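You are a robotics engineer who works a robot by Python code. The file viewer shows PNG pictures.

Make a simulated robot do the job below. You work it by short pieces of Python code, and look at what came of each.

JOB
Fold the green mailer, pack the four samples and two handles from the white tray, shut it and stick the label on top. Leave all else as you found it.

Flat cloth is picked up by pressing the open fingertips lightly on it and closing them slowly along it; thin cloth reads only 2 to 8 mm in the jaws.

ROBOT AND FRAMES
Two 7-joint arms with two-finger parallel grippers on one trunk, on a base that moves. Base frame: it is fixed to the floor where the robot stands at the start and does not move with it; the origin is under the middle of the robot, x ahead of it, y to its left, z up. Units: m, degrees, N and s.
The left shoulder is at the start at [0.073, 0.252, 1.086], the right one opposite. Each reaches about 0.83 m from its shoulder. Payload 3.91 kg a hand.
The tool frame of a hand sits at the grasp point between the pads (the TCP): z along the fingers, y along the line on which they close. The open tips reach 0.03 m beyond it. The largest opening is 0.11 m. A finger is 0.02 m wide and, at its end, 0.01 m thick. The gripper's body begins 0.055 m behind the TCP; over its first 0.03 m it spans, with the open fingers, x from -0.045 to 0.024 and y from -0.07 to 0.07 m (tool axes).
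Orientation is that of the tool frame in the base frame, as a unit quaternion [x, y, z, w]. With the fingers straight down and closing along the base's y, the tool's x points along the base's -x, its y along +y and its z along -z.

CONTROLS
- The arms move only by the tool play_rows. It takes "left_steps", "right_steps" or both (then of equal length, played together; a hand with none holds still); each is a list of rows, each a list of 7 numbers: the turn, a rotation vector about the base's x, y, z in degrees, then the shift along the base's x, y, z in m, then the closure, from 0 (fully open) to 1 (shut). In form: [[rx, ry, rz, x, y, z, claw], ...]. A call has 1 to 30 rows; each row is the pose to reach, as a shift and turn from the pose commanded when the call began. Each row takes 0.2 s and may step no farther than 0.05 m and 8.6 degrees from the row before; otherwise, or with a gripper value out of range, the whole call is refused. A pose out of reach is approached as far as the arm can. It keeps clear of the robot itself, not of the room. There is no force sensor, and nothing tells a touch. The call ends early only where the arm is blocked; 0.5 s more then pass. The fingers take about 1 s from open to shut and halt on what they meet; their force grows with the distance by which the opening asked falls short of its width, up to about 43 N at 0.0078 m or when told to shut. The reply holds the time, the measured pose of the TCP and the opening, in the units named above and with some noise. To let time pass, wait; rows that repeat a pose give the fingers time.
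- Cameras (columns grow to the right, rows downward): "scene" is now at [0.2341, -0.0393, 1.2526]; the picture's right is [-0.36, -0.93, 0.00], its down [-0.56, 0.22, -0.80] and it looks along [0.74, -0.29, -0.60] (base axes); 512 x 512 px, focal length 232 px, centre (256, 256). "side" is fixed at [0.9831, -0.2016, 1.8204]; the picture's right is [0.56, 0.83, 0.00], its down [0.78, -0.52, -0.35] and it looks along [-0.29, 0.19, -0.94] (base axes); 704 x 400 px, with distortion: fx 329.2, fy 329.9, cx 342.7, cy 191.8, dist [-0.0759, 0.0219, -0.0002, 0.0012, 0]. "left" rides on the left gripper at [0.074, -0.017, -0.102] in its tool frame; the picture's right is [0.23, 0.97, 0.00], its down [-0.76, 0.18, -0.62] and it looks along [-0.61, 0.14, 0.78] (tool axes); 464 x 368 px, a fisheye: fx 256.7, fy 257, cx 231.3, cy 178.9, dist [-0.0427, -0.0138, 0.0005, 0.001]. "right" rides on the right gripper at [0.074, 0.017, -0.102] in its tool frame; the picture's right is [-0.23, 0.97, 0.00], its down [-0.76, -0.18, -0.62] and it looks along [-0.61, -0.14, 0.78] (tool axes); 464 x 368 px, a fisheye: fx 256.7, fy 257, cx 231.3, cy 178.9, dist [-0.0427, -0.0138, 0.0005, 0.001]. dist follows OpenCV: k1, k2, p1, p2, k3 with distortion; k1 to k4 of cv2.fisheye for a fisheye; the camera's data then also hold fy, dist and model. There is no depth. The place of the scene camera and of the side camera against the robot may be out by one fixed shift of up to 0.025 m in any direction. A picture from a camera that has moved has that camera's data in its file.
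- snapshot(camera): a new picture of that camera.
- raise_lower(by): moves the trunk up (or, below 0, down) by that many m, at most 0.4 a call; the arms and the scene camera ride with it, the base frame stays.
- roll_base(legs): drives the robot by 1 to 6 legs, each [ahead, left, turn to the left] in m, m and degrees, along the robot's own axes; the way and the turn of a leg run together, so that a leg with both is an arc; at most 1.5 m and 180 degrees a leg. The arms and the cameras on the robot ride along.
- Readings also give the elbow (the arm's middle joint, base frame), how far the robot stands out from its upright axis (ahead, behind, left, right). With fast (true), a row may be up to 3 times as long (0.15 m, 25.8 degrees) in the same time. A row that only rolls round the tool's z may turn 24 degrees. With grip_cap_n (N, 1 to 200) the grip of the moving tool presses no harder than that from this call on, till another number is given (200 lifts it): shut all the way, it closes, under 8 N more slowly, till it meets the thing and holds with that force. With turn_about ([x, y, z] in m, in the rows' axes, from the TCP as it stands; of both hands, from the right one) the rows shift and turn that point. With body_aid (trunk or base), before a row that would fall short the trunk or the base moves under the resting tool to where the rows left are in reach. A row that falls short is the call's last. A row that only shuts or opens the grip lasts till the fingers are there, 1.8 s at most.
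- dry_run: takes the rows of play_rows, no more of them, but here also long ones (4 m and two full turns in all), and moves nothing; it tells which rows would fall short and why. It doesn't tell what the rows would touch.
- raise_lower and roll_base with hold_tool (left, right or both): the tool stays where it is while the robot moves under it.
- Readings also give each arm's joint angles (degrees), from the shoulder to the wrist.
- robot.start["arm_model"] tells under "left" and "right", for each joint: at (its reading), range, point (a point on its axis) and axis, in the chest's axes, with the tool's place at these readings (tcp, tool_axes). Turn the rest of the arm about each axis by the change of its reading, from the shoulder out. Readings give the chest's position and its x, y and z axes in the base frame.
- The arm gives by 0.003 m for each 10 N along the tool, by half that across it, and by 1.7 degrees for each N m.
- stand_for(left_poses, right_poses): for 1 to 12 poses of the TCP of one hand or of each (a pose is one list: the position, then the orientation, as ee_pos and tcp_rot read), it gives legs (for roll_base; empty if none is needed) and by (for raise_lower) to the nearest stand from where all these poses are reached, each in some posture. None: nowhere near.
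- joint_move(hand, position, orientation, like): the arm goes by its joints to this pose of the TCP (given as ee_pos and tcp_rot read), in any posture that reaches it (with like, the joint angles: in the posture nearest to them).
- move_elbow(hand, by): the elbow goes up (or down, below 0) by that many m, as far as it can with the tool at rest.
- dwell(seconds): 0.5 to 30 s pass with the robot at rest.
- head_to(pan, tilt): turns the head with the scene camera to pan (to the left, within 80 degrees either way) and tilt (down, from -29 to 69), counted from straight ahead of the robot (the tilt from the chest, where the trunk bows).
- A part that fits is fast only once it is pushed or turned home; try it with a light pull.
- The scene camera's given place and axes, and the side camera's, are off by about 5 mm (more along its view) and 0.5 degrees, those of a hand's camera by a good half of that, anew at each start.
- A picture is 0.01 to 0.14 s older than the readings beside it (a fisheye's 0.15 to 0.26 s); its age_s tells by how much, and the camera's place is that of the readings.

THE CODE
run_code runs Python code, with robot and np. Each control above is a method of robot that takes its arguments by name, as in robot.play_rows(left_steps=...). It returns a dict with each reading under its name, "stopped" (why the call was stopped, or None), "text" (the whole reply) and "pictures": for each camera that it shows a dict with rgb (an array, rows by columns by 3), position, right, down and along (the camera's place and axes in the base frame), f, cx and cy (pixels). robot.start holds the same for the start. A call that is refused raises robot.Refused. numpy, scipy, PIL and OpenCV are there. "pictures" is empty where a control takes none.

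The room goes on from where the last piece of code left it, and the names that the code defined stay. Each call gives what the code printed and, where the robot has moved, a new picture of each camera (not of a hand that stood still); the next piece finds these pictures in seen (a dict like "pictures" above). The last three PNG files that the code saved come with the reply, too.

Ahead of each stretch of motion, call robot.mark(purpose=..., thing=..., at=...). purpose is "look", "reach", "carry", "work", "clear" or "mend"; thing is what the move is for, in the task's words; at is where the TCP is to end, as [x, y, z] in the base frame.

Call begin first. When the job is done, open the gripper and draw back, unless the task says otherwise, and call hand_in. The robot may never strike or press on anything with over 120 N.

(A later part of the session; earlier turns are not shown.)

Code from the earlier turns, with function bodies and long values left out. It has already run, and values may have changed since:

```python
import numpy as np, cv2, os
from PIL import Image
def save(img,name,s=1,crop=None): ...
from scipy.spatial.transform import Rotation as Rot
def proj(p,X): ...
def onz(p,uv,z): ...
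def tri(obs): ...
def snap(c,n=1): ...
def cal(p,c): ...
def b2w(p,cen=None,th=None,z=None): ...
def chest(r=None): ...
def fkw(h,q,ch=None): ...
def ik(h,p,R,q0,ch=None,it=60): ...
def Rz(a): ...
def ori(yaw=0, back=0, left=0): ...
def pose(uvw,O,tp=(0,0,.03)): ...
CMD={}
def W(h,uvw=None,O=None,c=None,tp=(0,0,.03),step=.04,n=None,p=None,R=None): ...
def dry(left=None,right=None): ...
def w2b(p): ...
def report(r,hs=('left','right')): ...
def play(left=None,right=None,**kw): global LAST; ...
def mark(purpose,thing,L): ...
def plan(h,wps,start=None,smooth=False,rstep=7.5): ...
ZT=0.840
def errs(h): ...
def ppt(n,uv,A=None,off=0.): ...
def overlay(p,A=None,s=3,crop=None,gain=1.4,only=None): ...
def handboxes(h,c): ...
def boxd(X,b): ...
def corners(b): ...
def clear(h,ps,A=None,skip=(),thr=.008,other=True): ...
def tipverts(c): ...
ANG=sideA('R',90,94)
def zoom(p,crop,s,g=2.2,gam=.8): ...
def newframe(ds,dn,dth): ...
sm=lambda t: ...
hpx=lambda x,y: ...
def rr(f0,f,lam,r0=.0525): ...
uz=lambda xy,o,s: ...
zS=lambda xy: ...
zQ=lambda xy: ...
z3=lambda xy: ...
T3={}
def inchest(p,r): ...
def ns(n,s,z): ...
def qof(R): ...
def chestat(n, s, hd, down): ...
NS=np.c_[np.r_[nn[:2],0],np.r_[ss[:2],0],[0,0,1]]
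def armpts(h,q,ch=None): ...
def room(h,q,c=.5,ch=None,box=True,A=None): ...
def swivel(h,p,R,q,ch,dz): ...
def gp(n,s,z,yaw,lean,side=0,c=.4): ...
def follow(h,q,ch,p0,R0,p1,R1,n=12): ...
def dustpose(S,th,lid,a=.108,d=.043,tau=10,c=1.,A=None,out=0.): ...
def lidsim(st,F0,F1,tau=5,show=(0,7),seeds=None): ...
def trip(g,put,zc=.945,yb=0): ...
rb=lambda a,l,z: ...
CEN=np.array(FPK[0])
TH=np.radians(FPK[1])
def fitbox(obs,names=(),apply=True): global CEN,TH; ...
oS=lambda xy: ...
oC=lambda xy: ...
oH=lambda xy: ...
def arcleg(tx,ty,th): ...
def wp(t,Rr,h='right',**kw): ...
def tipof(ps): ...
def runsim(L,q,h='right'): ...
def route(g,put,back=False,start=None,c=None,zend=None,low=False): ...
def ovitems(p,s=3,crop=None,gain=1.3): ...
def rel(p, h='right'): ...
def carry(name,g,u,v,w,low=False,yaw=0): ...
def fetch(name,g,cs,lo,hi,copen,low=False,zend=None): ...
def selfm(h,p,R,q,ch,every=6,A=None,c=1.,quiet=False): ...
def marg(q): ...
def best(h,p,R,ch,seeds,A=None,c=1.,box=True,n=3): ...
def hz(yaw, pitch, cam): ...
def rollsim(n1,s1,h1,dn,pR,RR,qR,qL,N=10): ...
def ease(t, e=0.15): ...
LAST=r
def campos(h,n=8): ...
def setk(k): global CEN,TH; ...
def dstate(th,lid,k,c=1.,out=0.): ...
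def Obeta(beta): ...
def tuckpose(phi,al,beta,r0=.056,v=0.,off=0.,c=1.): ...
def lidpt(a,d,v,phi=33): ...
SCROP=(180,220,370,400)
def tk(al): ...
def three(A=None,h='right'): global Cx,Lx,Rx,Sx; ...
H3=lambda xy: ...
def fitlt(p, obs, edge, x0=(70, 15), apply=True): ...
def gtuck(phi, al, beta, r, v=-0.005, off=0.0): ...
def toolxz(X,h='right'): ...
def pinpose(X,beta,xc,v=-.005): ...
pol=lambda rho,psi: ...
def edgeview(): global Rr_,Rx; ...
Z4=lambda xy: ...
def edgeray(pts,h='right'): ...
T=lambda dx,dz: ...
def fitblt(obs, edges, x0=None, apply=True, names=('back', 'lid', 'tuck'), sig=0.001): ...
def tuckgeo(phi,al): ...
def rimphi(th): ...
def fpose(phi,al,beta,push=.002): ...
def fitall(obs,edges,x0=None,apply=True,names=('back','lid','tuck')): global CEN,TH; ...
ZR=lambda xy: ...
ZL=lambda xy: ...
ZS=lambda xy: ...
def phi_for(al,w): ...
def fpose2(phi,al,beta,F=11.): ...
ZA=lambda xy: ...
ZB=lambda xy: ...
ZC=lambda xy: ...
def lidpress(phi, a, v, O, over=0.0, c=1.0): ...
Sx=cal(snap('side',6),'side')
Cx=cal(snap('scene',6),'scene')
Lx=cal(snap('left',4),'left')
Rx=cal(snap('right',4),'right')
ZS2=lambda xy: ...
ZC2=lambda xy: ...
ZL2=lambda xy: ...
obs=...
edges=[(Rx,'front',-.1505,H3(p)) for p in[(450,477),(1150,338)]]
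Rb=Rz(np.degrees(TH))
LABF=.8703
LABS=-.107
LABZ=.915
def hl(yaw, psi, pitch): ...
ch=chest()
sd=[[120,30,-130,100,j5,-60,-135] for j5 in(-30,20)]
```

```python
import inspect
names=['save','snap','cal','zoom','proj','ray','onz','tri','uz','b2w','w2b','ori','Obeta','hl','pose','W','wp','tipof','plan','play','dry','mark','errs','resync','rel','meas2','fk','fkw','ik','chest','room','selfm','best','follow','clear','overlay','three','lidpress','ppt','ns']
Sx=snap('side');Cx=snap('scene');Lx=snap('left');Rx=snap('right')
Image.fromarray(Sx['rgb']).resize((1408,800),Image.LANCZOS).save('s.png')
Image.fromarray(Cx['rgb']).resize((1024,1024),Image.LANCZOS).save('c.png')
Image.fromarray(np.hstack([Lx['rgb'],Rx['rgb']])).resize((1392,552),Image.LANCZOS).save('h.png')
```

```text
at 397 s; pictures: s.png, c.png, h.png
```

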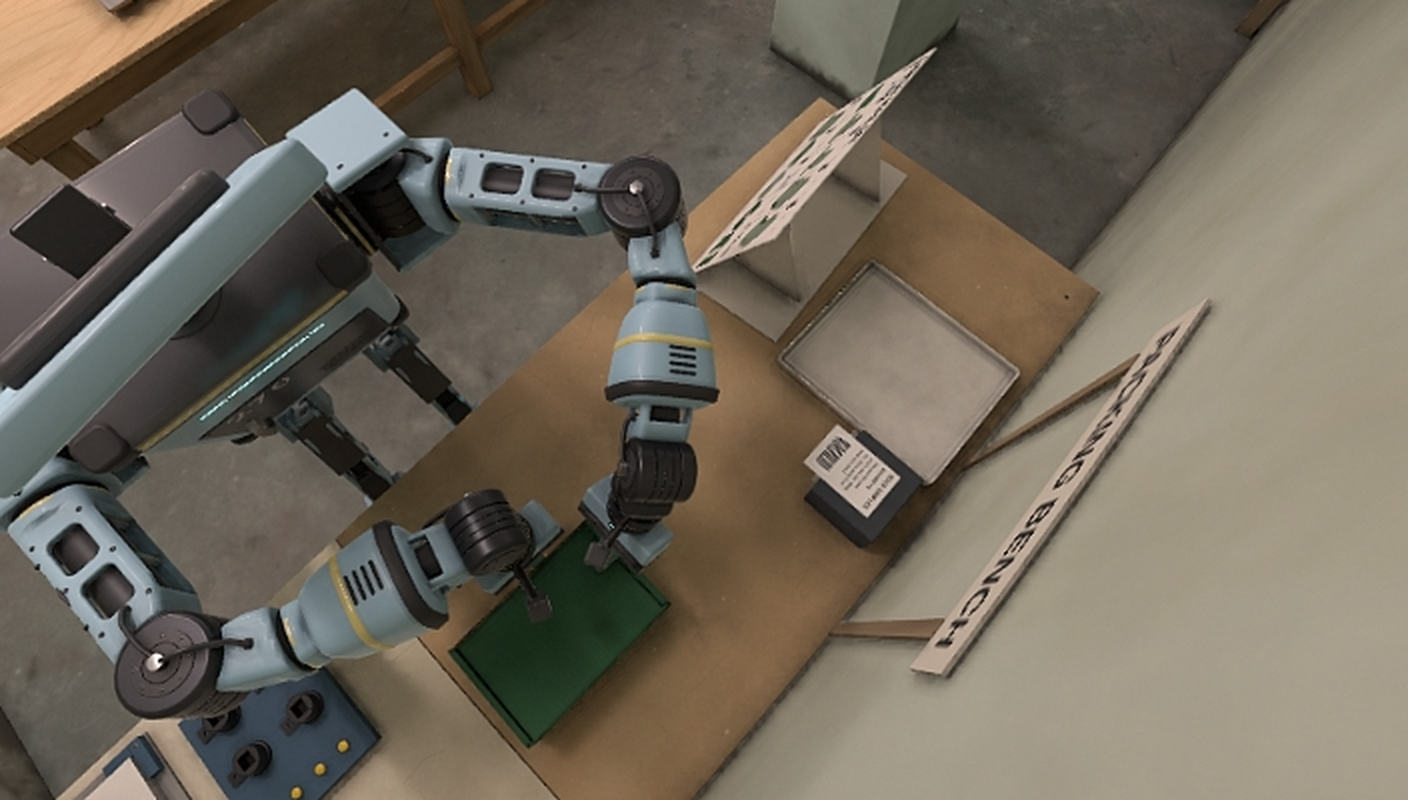

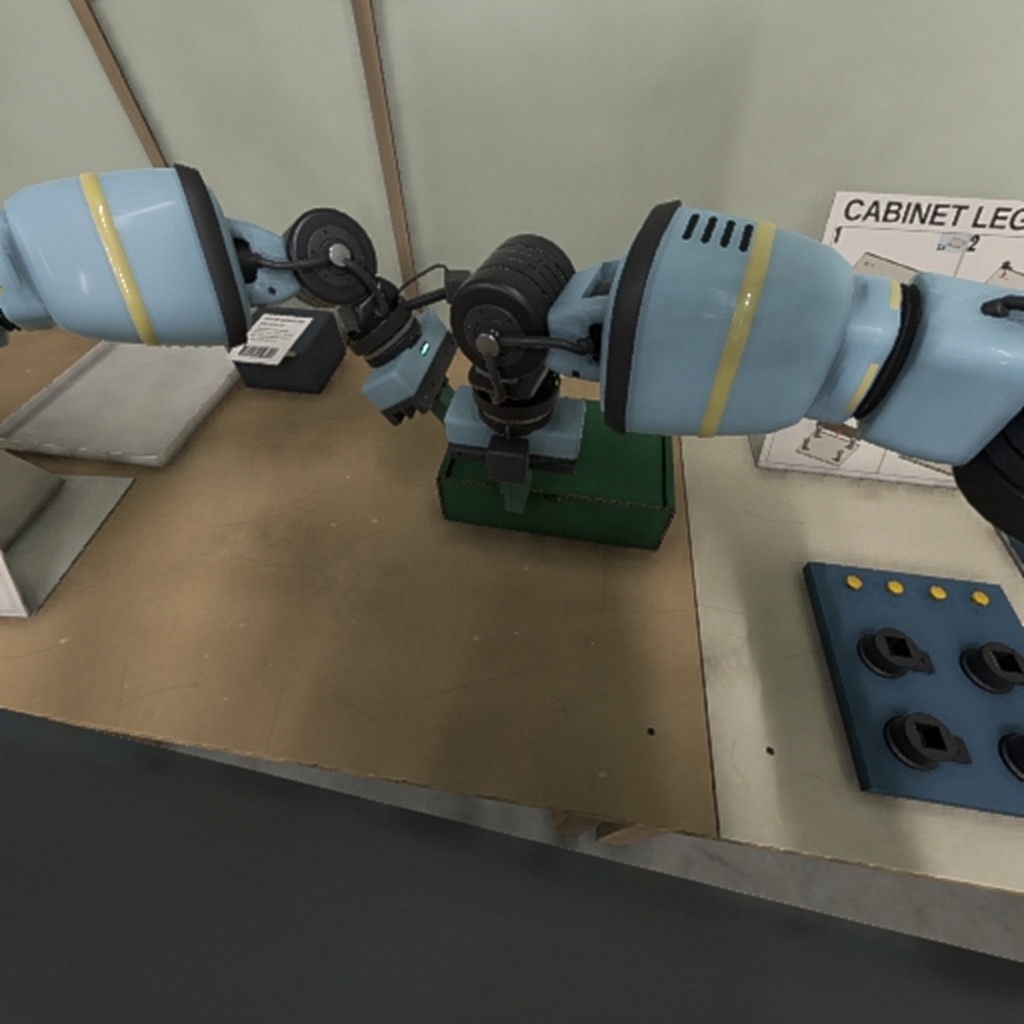

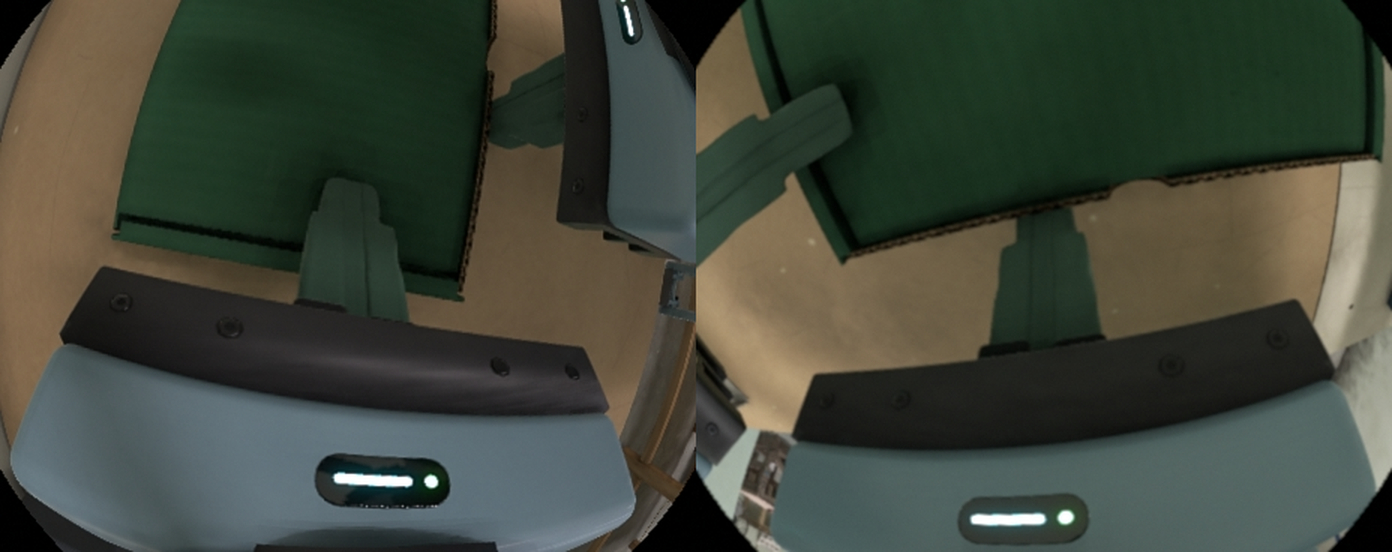

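```python
HH=ppt('lid',(.1505,0))[0][[0,2]];print(HH)
ch=chest();qL=np.array(LAST['left_joint angles']);qR=np.array(LAST['right_joint angles'])
def armgap(qa,qb,ca=1.,cb=1.):
    out=[]
    for h,q,c in(('left',qa,ca),('right',qb,cb)):
        X,r,t,R=armpts(h,q,ch);B=handboxes(h,c)
        H=np.vstack([np.array([[x,y,z] for x in b[0] for y in np.linspace(*b[1],3) for z in np.linspace(*b[2],3)]) for b in B.values()])@R.T+t
        out.append((np.vstack([X,H]),np.r_[r,np.zeros(len(H))]))
    return round(float((np.linalg.norm(out[0][0][:,None]-out[1][0][None],axis=2)-out[0][1][:,None]-out[1][1][None]).min()),3)
def lowest(h,p,R,c):
    return {k:round(float((corners(b)@R.T+p)[:,2].min()-ZT),3) for k,b in handboxes(h,c).items()}
for psi,pit in((18,6),(18,10),(12,10),(18,14)):
    Rg=hl(12.5,psi,pit);tg=ns(.885,LABS,LABZ);pg=tg-Rg@[0,0,.03]
    print('psi',psi,'pitch',pit,'lowest',min(lowest('left',pg,Rg,.8).items(),key=lambda x:x[1]))
    best('left',pg,Rg,ch,[[120,58,-132,97,-18,-64,-141]],c=.8)
    best('left',pg-Rg@[0,0,.05],Rg,ch,[[120,58,-132,97,-18,-64,-141]],c=.8)
    Rp_=hl(np.degrees(TH),psi,max(pit,11));best('left',b2w((-.042,0,.096))-Rp_@[0,0,.03],Rp_,ch,[[130,-8,-132,108,40,-106,-127]],c=1)
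pw,Rw=pose((.03,-.09,.14),Obeta(90));qw,e=follow('right',qR,ch,*CMD['right'][:2],pw,Rw);print(qw.round(0),e,room('right',qw,1.),(fkw('right',qw)[2][3]@NS).round(2))
pw2,Rw2=pose((.03,0,.075),Obeta(90));qw2,e=follow('right',qw,ch,pw,Rw,pw2,Rw2);print(qw2.round(0),e,room('right',qw2,1.))
Sx=cal(snap('side',6),'side');Cx=cal(snap('scene',6),'scene')
save(zoom(Sx,(385,200,475,290),10,1.2,1.),'a.png');save(zoom(Cx,(105,140,185,210),12,1.3,.9),'b.png')
```

```text
[0.0787 0.074 ]
psi 18 pitch 6 lowest ('rail', 0.02)
    0.008 [ 125.   55. -141.   97.  -16.  -65. -136.] [ 0.49 -0.05  1.15] {'sheet': 0.054, 'disp': 0.008, 'bench': 0.047} ok z []
    0.052 [ 111.   66. -120.  108.  -21.  -69. -150.] [ 0.44 -0.01  1.11] {'sheet': 0.058, 'disp': 0.055, 'bench': 0.052} ok z [1.04, 1.06, 1.08, 1.1, 1.12, 1.15]
    0.024 [ 133.  -11. -135.  108.   42. -106. -124.] [ 0.58 -0.4   1.21] {'torso': 0.048, 'bench': 0.086} ok z [1.19, 1.21, 1.23]
psi 18 pitch 10 lowest ('rail', 0.025)
    0.009 [ 126.   56. -139.   98.  -12.  -62. -141.] [ 0.49 -0.04  1.15] {'sheet': 0.053, 'disp': 0.009, 'bench': 0.061} ok z []
    0.050 [ 119.   65. -127.  110.  -15.  -67. -152.] [ 0.45 -0.01  1.13] {'sheet': 0.063, 'disp': 0.055, 'bench': 0.07} ok z [1.07, 1.09, 1.11, 1.13, 1.16]
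    0.024 [ 133.  -11. -135.  108.   42. -106. -124.] [ 0.58 -0.4   1.21] {'torso': 0.048, 'bench': 0.086} ok z [1.19, 1.21, 1.23]
psi 12 pitch 10 lowest ('rail', 0.026)
    0.010 [ 127.   59. -140.   98.  -19.  -55. -138.] [ 0.47 -0.03  1.15] {'sheet': 0.039, 'disp': 0.01, 'bench': 0.062} ok z []
    0.051 [ 119.   70. -126.  110.  -21.  -58. -150.] [0.43 0.   1.13] {'sheet': 0.053, 'disp': 0.057, 'bench': 0.071} ok z [1.07, 1.09, 1.11, 1.13, 1.15]
    0.026 [ 132.   -7. -135.  112.   34. -105. -125.] [ 0.59 -0.37  1.21] {'torso': 0.056, 'bench': 0.087} ok z [1.17, 1.19, 1.21, 1.23, 1.24]
psi 18 pitch 14 lowest ('rail', 0.031)
    0.010 [ 129.   56. -140.   99.   -7.  -59. -146.] [ 0.49 -0.04  1.16] {'sheet': 0.055, 'disp': 0.01, 'bench': 0.076} ok z []
    0.039 [ 122.   66. -127.  111.   -9.  -65. -156.] [ 0.45 -0.01  1.14] {'sheet': 0.066, 'disp': 0.054, 'bench': 0.087} ok z [1.1, 1.11, 1.12, 1.13, 1.14, 1.15, 1.16]
    0.030 [ 135.  -11. -135.  108.   45. -102. -125.] [ 0.58 -0.4   1.22] {'torso': 0.047, 'bench': 0.097} ok z [1.19, 1.2, 1.22, 1.24]
[123.   7. -92.  57. -84.  93.  49.] 3.0438225865915803e-05 {'sheet': 0.571, 'wall': 0.144, 'disp': 0.424, 'torso': 0.088, 'lid': 0.218} [ 0.57 -0.82  1.18]
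[117. -10. -94.  38. -86.  88.  47.] 5.701440896312655e-05 {'sheet': 0.486, 'wall': 0.142, 'disp': 0.319, 'torso': 0.058, 'lid': 0.158}
at 397 s; pictures: a.png, b.png
```

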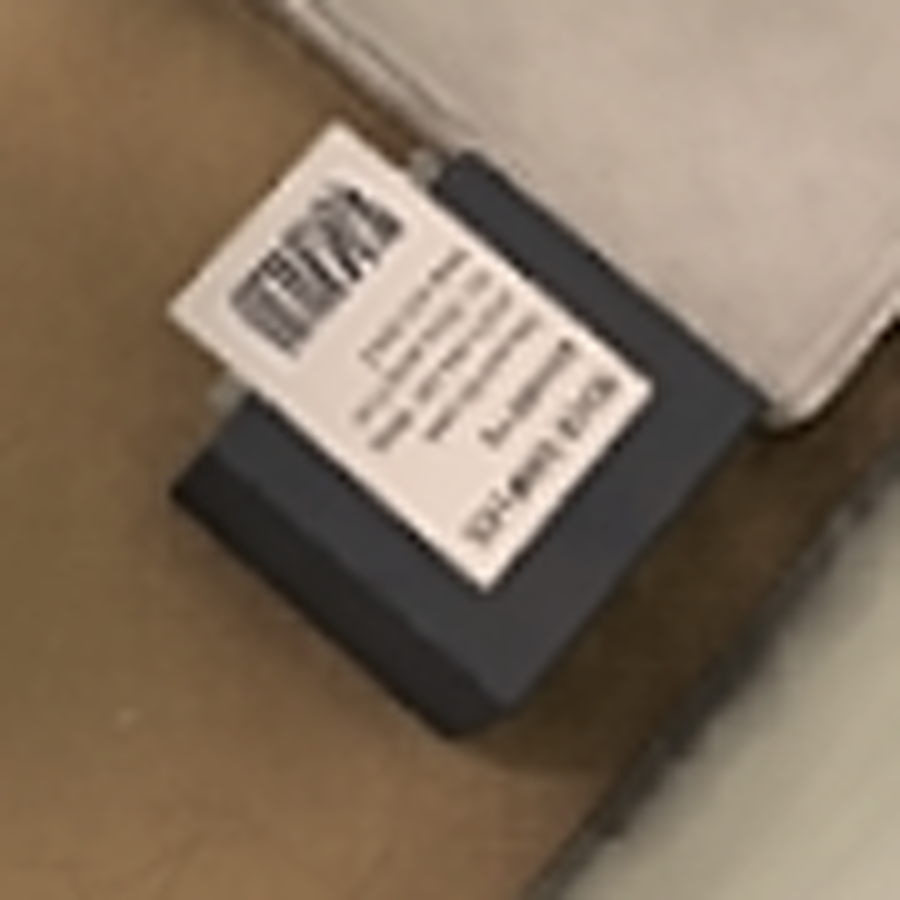

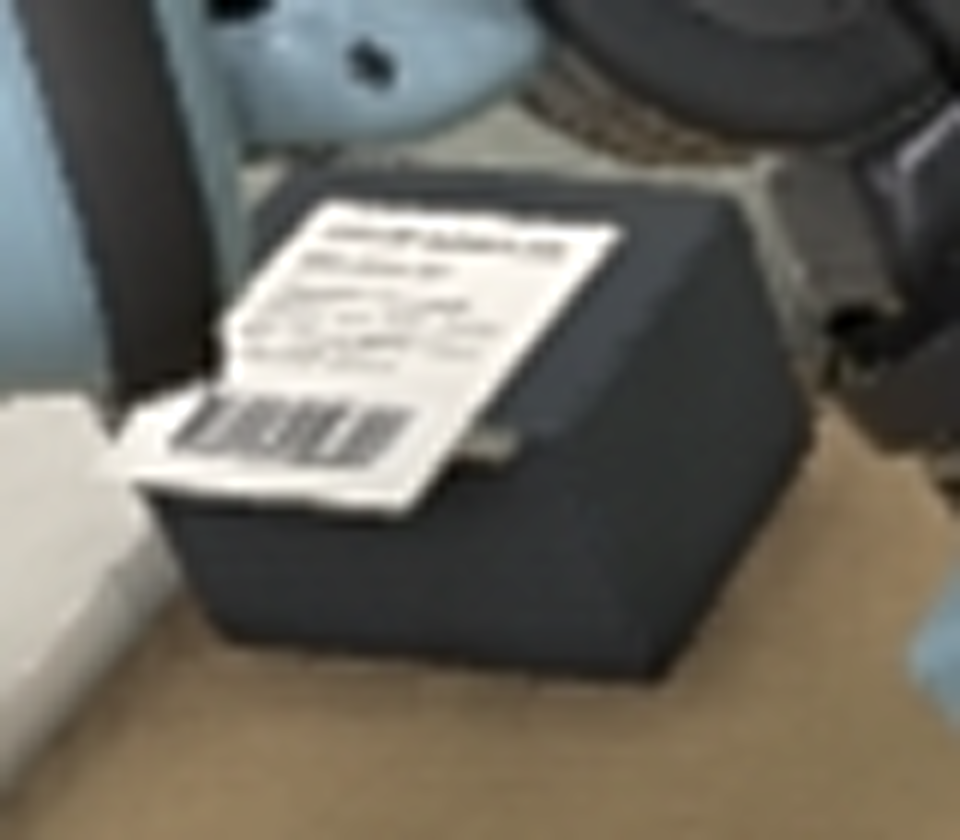

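```python
PSI_,PIT_=16,6
RGL=hl(12.5,PSI_,PIT_);TG=ns(.885,LABS,LABZ);PGL=TG-RGL@[0,0,.03];PRE=PGL-RGL@[0,0,.045]
qpre,e=ik('left',PRE,RGL,[122,62,-134,107,-20,-70,-144],ch,it=300);print(qpre.round(0),e,room('left',qpre,.7))
pl,Rl,_=CMD['left']
Lup=plan('left',[W('left',p=pl+Rb@[0,.002,.012],R=Rl,c=1.,n=2),W('left',p=pl+Rb@[-.02,.05,.07],R=Rl,c=.72,n=3)],smooth=1)
q=qL.copy()
for p_,R_,c_ in Lup:q,e=ik('left',p_,R_,q,ch)
print('after lift',q.round(0),e)
OW=ori(180,8,-12)
pr_,Rr0,_=CMD['right']
Rw_=plan('right',[W('right',p=pr_+Rb@[-.008,0,.003],R=Rr0,n=1),W('right',p=pr_+Rb@[-.012,-.02,.05],R=Rr0,n=2),W('right',uvw=(.0,-.085,.135),O=OW,n=4)],smooth=1)
qr=qR.copy()
for p_,R_,c_ in Rw_:qr,e=ik('right',p_,R_,qr,ch)
print('right wait',qr.round(0),e,room('right',qr,1.))
for i,ps in enumerate(Rw_): print(i,w2b(tipof(ps)).round(3),clear('right',ps,other=Lup[min(i,len(Lup)-1)]))
for a in np.linspace(0,1,11):
    qq=q+a*(qpre-q);t,R_,P_,_=fkw('left',qq,ch)
    print('%.1f'%a,((t+R_@[0,0,.03])@NS).round(3),{k:v for k,v in room('left',qq,.72).items() if v<.12},'low',min(lowest('left',t,R_,.72).values()),'arms',armgap(qq,qr,.72),clear('left',[t,R_,.72],thr=.03,other=None))
dry(Lup,Rw_)
```

```text
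[ 122.   63. -134.  107.  -21.  -68. -143.] 5.873380741598308e-06 {'sheet': 0.056, 'wall': 0.206, 'disp': 0.052, 'torso': 0.233, 'lid': 0.201}
after lift [ 130.   51. -104.   95.  -56.   64.  -54.] 1.2399392900598479e-05
right wait [121.  21. -88.  83. -88.  79.  61.] 4.570069971022982e-05 {'sheet': 0.577, 'wall': 0.193, 'disp': 0.447, 'torso': 0.126, 'lid': 0.218}
0 [-0.093  0.033  0.071] {'tip+1/front': 5, 'tip-1/front': 5, 'tip+1/lid': 7, 'tip-1/lid': 7, 'tip+1/tuck': 5, 'tip-1/tuck': 5}
1 [-0.097  0.025  0.09 ] {}
2 [-0.092  0.011  0.108] {}
3 [-0.074 -0.01   0.118] {}
4 [-0.049 -0.035  0.124] {}
5 [-0.025 -0.06   0.129] {}
6 [-0.    -0.085  0.135] {}
0.0 [ 0.74  -0.387  0.987] {} low 0.142 arms 0.173 {}
0.1 [ 0.761 -0.404  0.982] {'sheet': 0.115} low 0.131 arms 0.177 {}
0.2 [ 0.784 -0.412  0.979] {'sheet': 0.106} low 0.124 arms 0.173 {}
0.3 [ 0.809 -0.409  0.977] {'sheet': 0.099} low 0.118 arms 0.18 {}
0.4 [ 0.834 -0.394  0.974] {'sheet': 0.092} low 0.113 arms 0.197 {}
0.5 [ 0.856 -0.368  0.97 ] {'sheet': 0.086} low 0.101 arms 0.206 {}
0.6 [ 0.873 -0.332  0.963] {'sheet': 0.08, 'disp': 0.116} low 0.084 arms 0.219 {}
0.7 [ 0.882 -0.286  0.953] {'sheet': 0.072, 'disp': 0.102} low 0.067 arms 0.239 {}
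0.8 [ 0.88  -0.233  0.942] {'sheet': 0.066, 'disp': 0.064} low 0.051 arms 0.267 {}
0.9 [ 0.867 -0.176  0.93 ] {'sheet': 0.06, 'disp': 0.03} low 0.037 arms 0.294 {}
1.0 [ 0.842 -0.119  0.92 ] {'sheet': 0.056, 'disp': 0.052} low 0.025 arms 0.32 {'rail/bench': 25, 'body/bench': 26}
dry 7 rows: every row is in reach
at 397 s; pictures: scene, side
```

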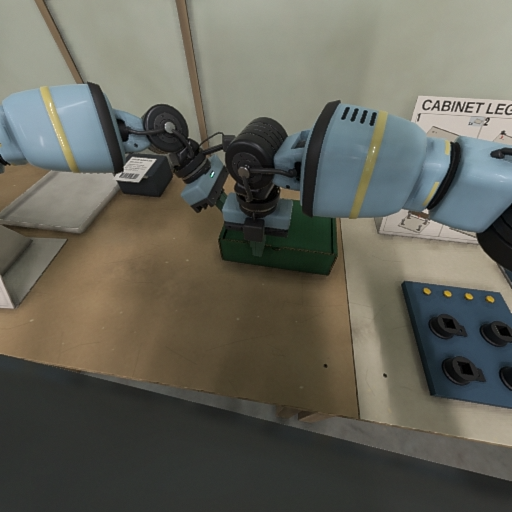

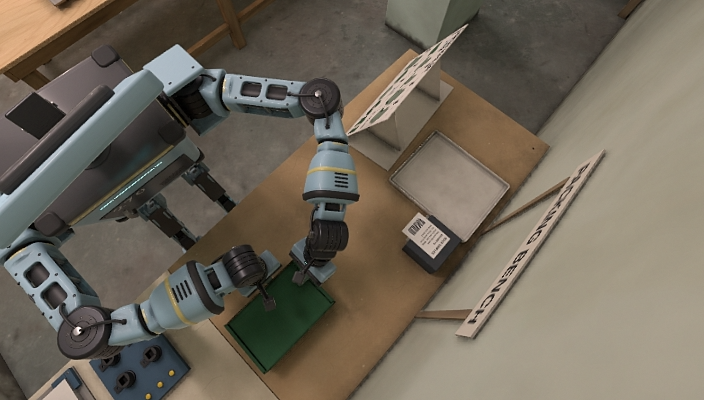

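```python
LP=np.array([ns(n_,s_,LABZ) for n_ in np.linspace(LABF,.985,12) for s_ in np.linspace(-.145,-.069,12)])
def labgap(p,R,c): 
    X=(LP-p)@R;return round(float(min(boxd(X,b).min() for b in handboxes('left',c).values())),3)
for dv,bk_ in(((-.02,.05,.07),.045),((-.05,.07,.06),.06),((-.06,.08,.05),.065)):
    PRE=PGL-RGL@[0,0,bk_];qpre,e=ik('left',PRE,RGL,[122,62,-134,107,-20,-70,-144],ch,it=300)
    Lup=plan('left',[W('left',p=pl+Rb@[0,.002,.014],R=Rl,c=1.,n=2),W('left',p=pl+Rb@dv,R=Rl,c=.72,n=4)],smooth=1)
    q=qL.copy()
    for p_,R_,c_ in Lup:q,e=ik('left',p_,R_,q,ch)
    out=[]
    for a in np.linspace(0,1,41):
        qq=q+a*(qpre-q);t,R_,P_,_=fkw('left',qq,ch);r_=room('left',qq,.72)
        out.append([labgap(t,R_,.72),r_['sheet'],r_['disp'],min(lowest('left',t,R_,.72).values())])
    print(dv,bk_,q.round(0),qpre.round(0),np.min(out,0))
    print([ (w2b(tipof(ps)).round(3).tolist(),clear('left',ps,other=Rw_[i])) for i,ps in enumerate(Lup)])
```

```text
(-0.02, 0.05, 0.07) 0.045 [ 130.   51. -104.   95.  -56.   64.  -54.] [ 122.   63. -134.  107.  -21.  -68. -143.] [0.015 0.056 0.03  0.025]
[([-0.022, 0.093, 0.084], {'tip+1/lid': 4, 'tip-1/lid': 4}), ([-0.023, 0.096, 0.093], {}), ([-0.027, 0.106, 0.105], {}), ([-0.032, 0.118, 0.119], {}), ([-0.037, 0.13, 0.133], {}), ([-0.042, 0.142, 0.147], {})]
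(-0.05, 0.07, 0.06) 0.06 [ 131.   57. -105.  102.  -57.   63.  -53.] [ 122.   65. -135.  111.  -22.  -70. -144.] [0.03  0.061 0.047 0.026]
[([-0.022, 0.093, 0.084], {'tip+1/lid': 4, 'tip-1/lid': 4}), ([-0.025, 0.098, 0.092], {}), ([-0.034, 0.111, 0.103], {}), ([-0.047, 0.128, 0.114], {}), ([-0.059, 0.145, 0.126], {}), ([-0.072, 0.162, 0.137], {})]
(-0.06, 0.08, 0.05) 0.065 [ 130.   59. -106.  104.  -58.   63.  -54.] [ 122.   65. -135.  112.  -22.  -70. -144.] [0.035 0.063 0.053 0.027]
[([-0.022, 0.093, 0.084], {'tip+1/lid': 4, 'tip-1/lid': 4}), ([-0.026, 0.098, 0.092], {}), ([-0.037, 0.113, 0.1], {}), ([-0.052, 0.133, 0.109], {}), ([-0.067, 0.152, 0.118], {}), ([-0.082, 0.172, 0.127], {})]
at 397 s; pictures: none, as the robot has not moved
```

```python
PRE=PGL-RGL@[0,0,.06];qpre,e=ik('left',PRE,RGL,[122,62,-134,107,-20,-70,-144],ch,it=300)
Lup=plan('left',[W('left',p=pl+Rb@[0,.002,.014],R=Rl,c=1.,n=2),W('left',p=pl+Rb@[-.05,.07,.06],R=Rl,c=.72,n=5)],smooth=1)
mark('clear','green mailer (shut)',Lup)
r=play(Lup,Rw_)
three()
```

```text
t 398.8 stopped None {"left joints allow a turn about the tool's z of": [120.0, -240.0], "right joints allow a turn about the tool's z of": [110.0, -230.0]}
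left tip(box) [-0.0708  0.1628  0.137 ] err mm [ 0.8  1.1 -0.3] deg [-0.  -0.3  0.1] grip 0.031 q [ 129   57 -104  102  -58   64  -52] elbow [0.48 0.07 1.18]
right tip(box) [-0.001  -0.083   0.1306] err mm [-0.9  2.  -4.4] deg [-0.   0.1 -0.1] grip 0.0002 q [121  21 -89  83 -88  79  62] elbow [ 0.74 -0.76  1.17]
at 399 s; pictures: scene, right, left, side, a.png, b.png, c.png
```

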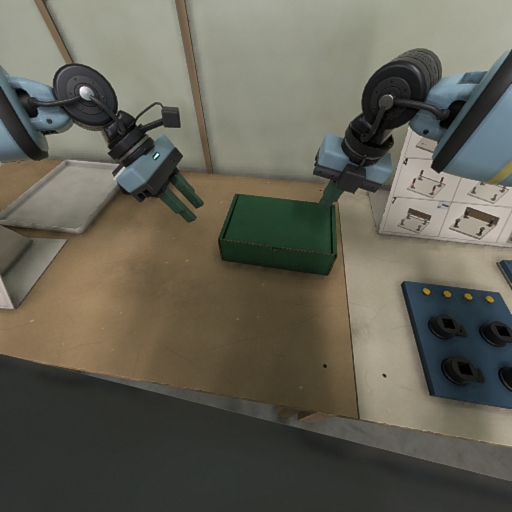

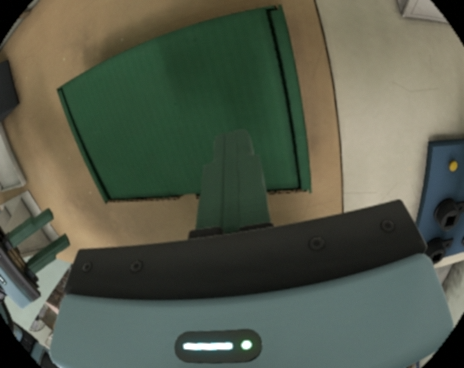

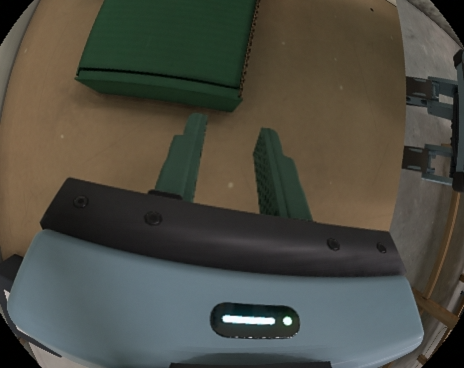

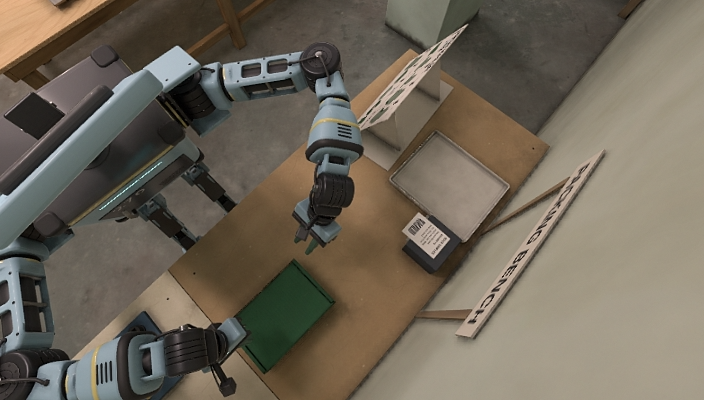

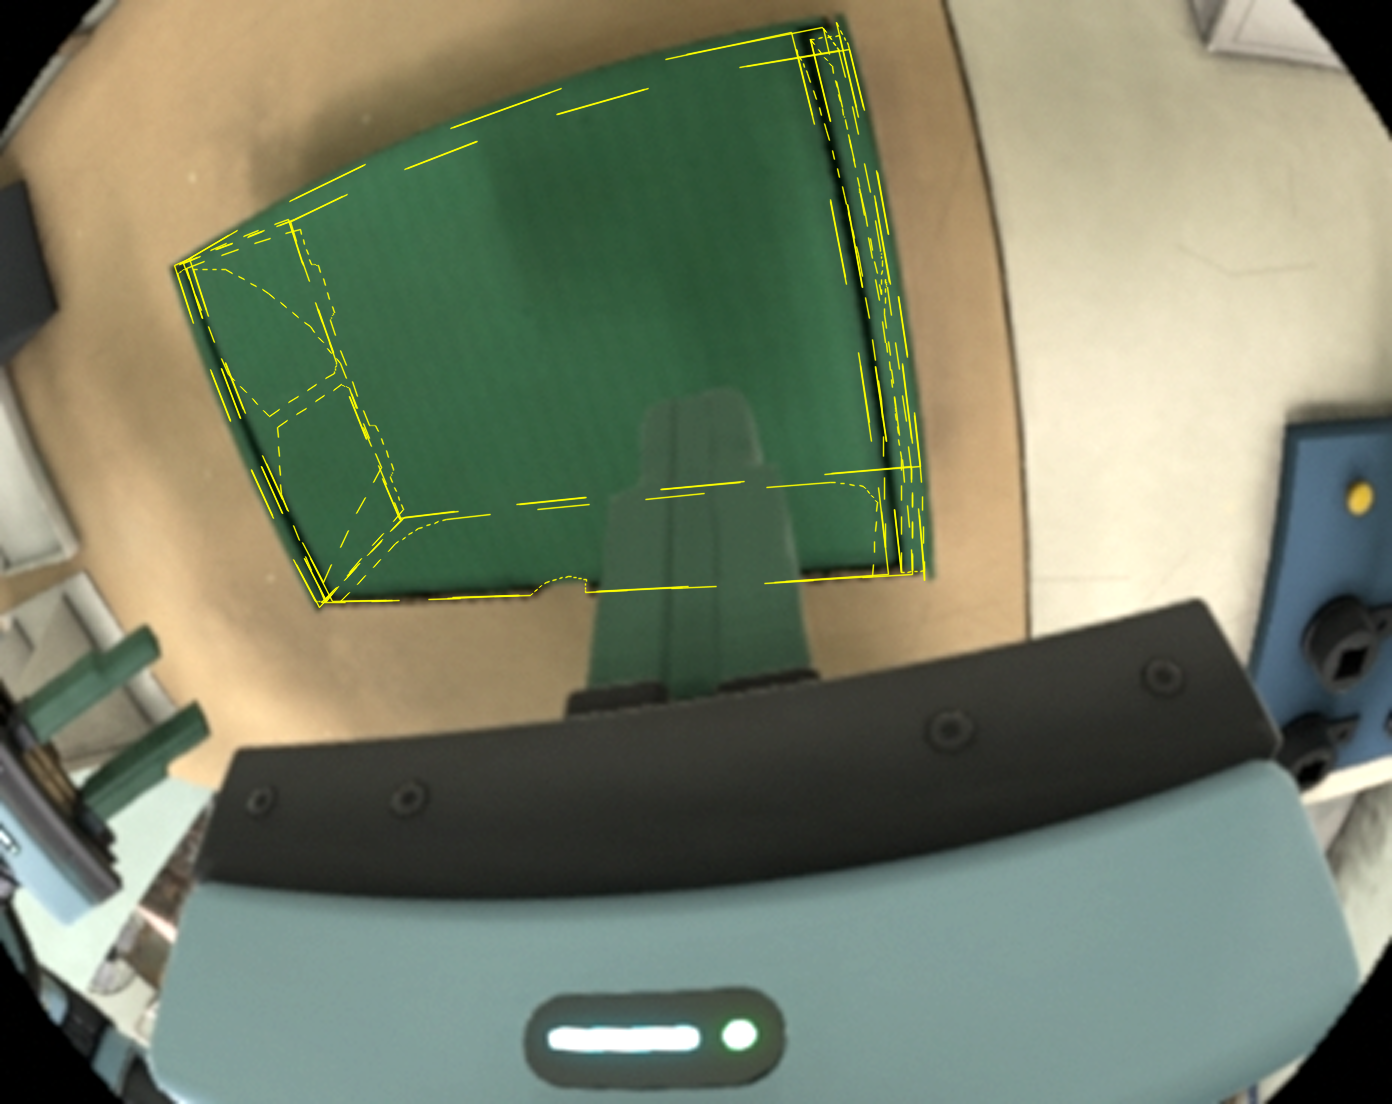

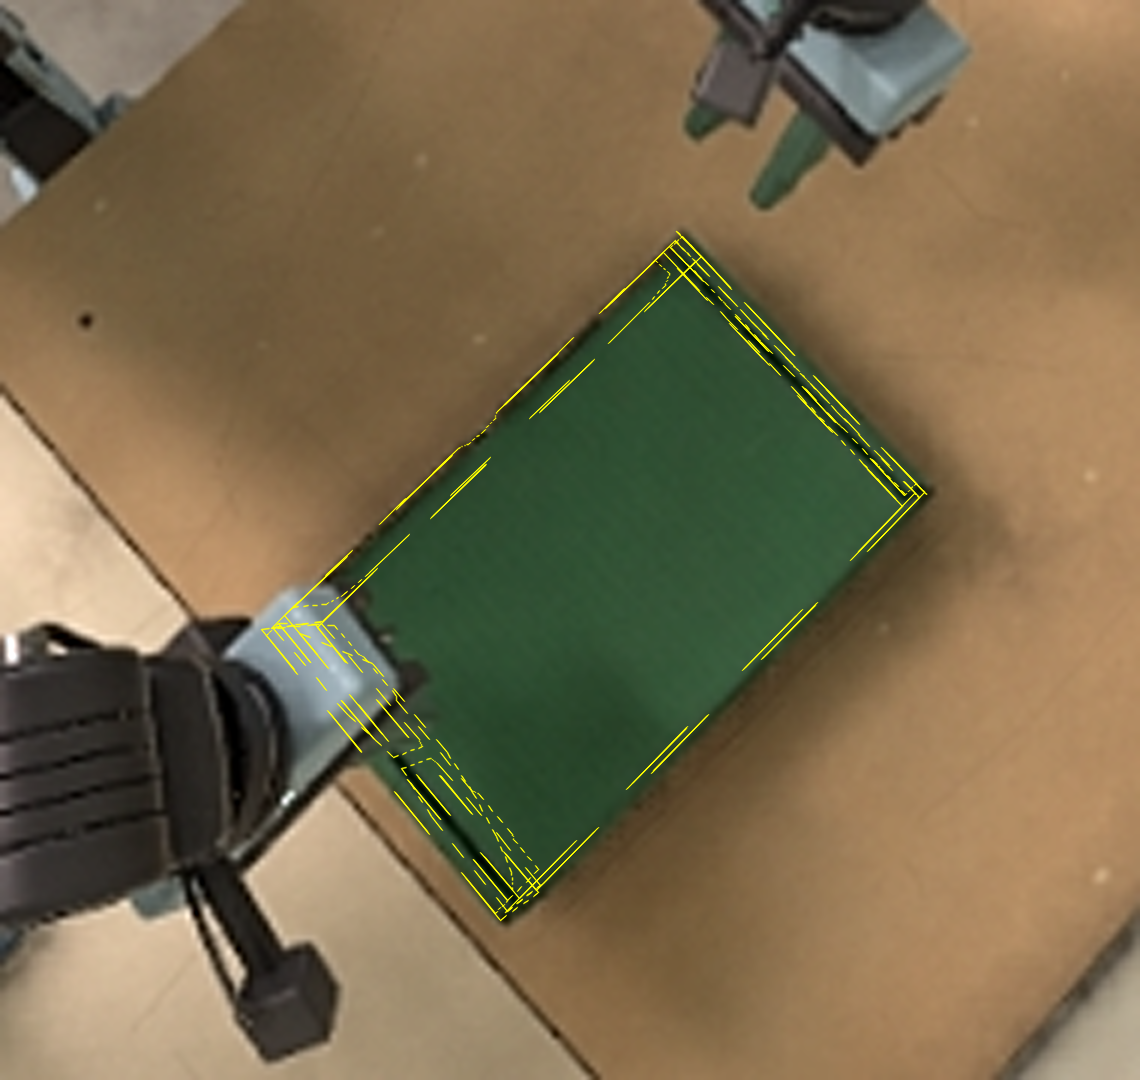

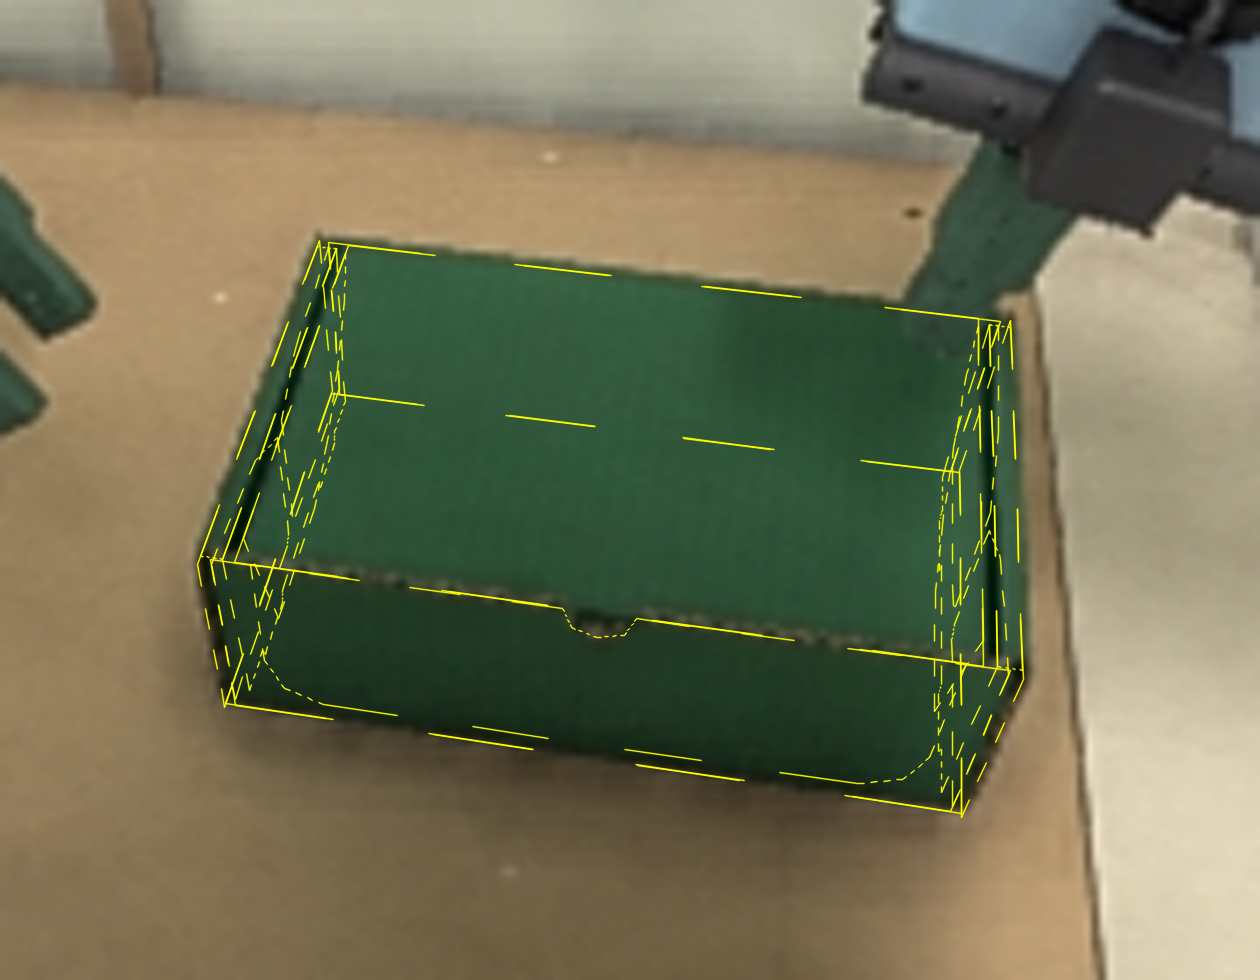

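```python
ch=chest();qpre,e=ik('left',PRE,RGL,[122,64,-135,110,-21,-70,-144],ch,it=300);print(qpre.round(0),e)
robot.mark(purpose='reach',thing='label',at=[float(v) for v in PGL])
r=robot.joint_move(hand='left',position=[float(v) for v in PRE],orientation=[float(v) for v in Rot.from_matrix(RGL).as_quat()],like=[float(v) for v in qpre])
LAST=r;CMD['left']=[PRE.copy(),RGL.copy(),.72];print(r['text']);report(r);errs('left')
Lx=cal(snap('left',3),'left');Sx=cal(snap('side',3),'side');Cx=cal(snap('scene',3),'scene')
def labov(p,s,crop=None,g=1.,P4=None):
    crop=crop or (0,0,p['rgb'].shape[1],p['rgb'].shape[0]);im=zoom(p,crop,s,g,1.)
    P4=np.array([ns(LABF,-.145,LABZ),ns(LABF,-.069,LABZ),ns(.985,-.069,LABZ),ns(.985,-.145,LABZ)]) if P4 is None else P4
    for u_ in (proj(p,P4)-crop[:2]+.5)*s-.5: cv2.drawMarker(im,tuple(map(int,u_.round())),(255,0,0),cv2.MARKER_CROSS,14,1)
    return im
save(labov(Lx,3),'a.png');save(labov(Sx,8,(350,160,480,290)),'b.png');save(labov(Cx,8,(70,120,200,230)),'c.png')
```

```text
[ 122.   64. -135.  110.  -22.  -70. -143.] 6.051272827432037e-05
t: 402.9
left_ee_pos: [0.8088, 0.0437, 0.9244]
left_tcp_rot: [0.631, -0.39, 0.334, -0.581]
left_grip_width: 0.031
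left_joint angles: [122.5, 65.0, -134.6, 110.9, -21.9, -69.4, -144.1]
left_elbow: [0.4381, 0.0863, 1.1351]
right_ee_pos: [0.8858, -0.4381, 0.9994]
right_tcp_rot: [0.989, 0.084, 0.059, -0.111]
right_grip_width: 0.0002
right_joint angles: [121.0, 20.8, -88.9, 82.6, -87.4, 78.9, 61.6]
right_elbow: [0.7415, -0.7616, 1.1666]
trunk travel left (down, up): [-0.405, 0.109]
robot x, y, heading: [0.3057, -0.4864, 9.3]
stands out: [0.665, 0.29, 0.622, 0.408]
chest position: [0.351, -0.4799, 1.1476]
chest axes: [[0.8828, 0.1451, -0.4468], [-0.1622, 0.9868, 0.0], [0.4409, 0.0725, 0.8946]]
head pan, tilt: [11.9, 52.0]
t 402.9 stopped None {}
left tip(box) [0.0372 0.4074 0.0814] err mm [ 0.1 -0.6  0.4] deg [ 0.1  0.1 -0.2] grip 0.031 q [ 122   65 -135  111  -22  -69 -144] elbow [0.44 0.09 1.14]
right tip(box) [-0.0005 -0.0832  0.1303] err mm [-0.5  1.7 -4.7] deg [ 0.1  0.1 -0.1] grip 0.0002 q [121  21 -89  83 -87  79  62] elbow [ 0.74 -0.76  1.17]
left err mm [[0.1, -0.6, 0.4], [-1.1, -0.5, -0.2], [-0.3, -0.0, -0.8]] [-0.4 -0.4 -0.2] deg [[0.1, 0.1, -0.2], [0.1, 0.1, -0.1], [0.1, 0.2, -0.1]]
at 403 s; pictures: scene, left, side, a.png, b.png, c.png
```

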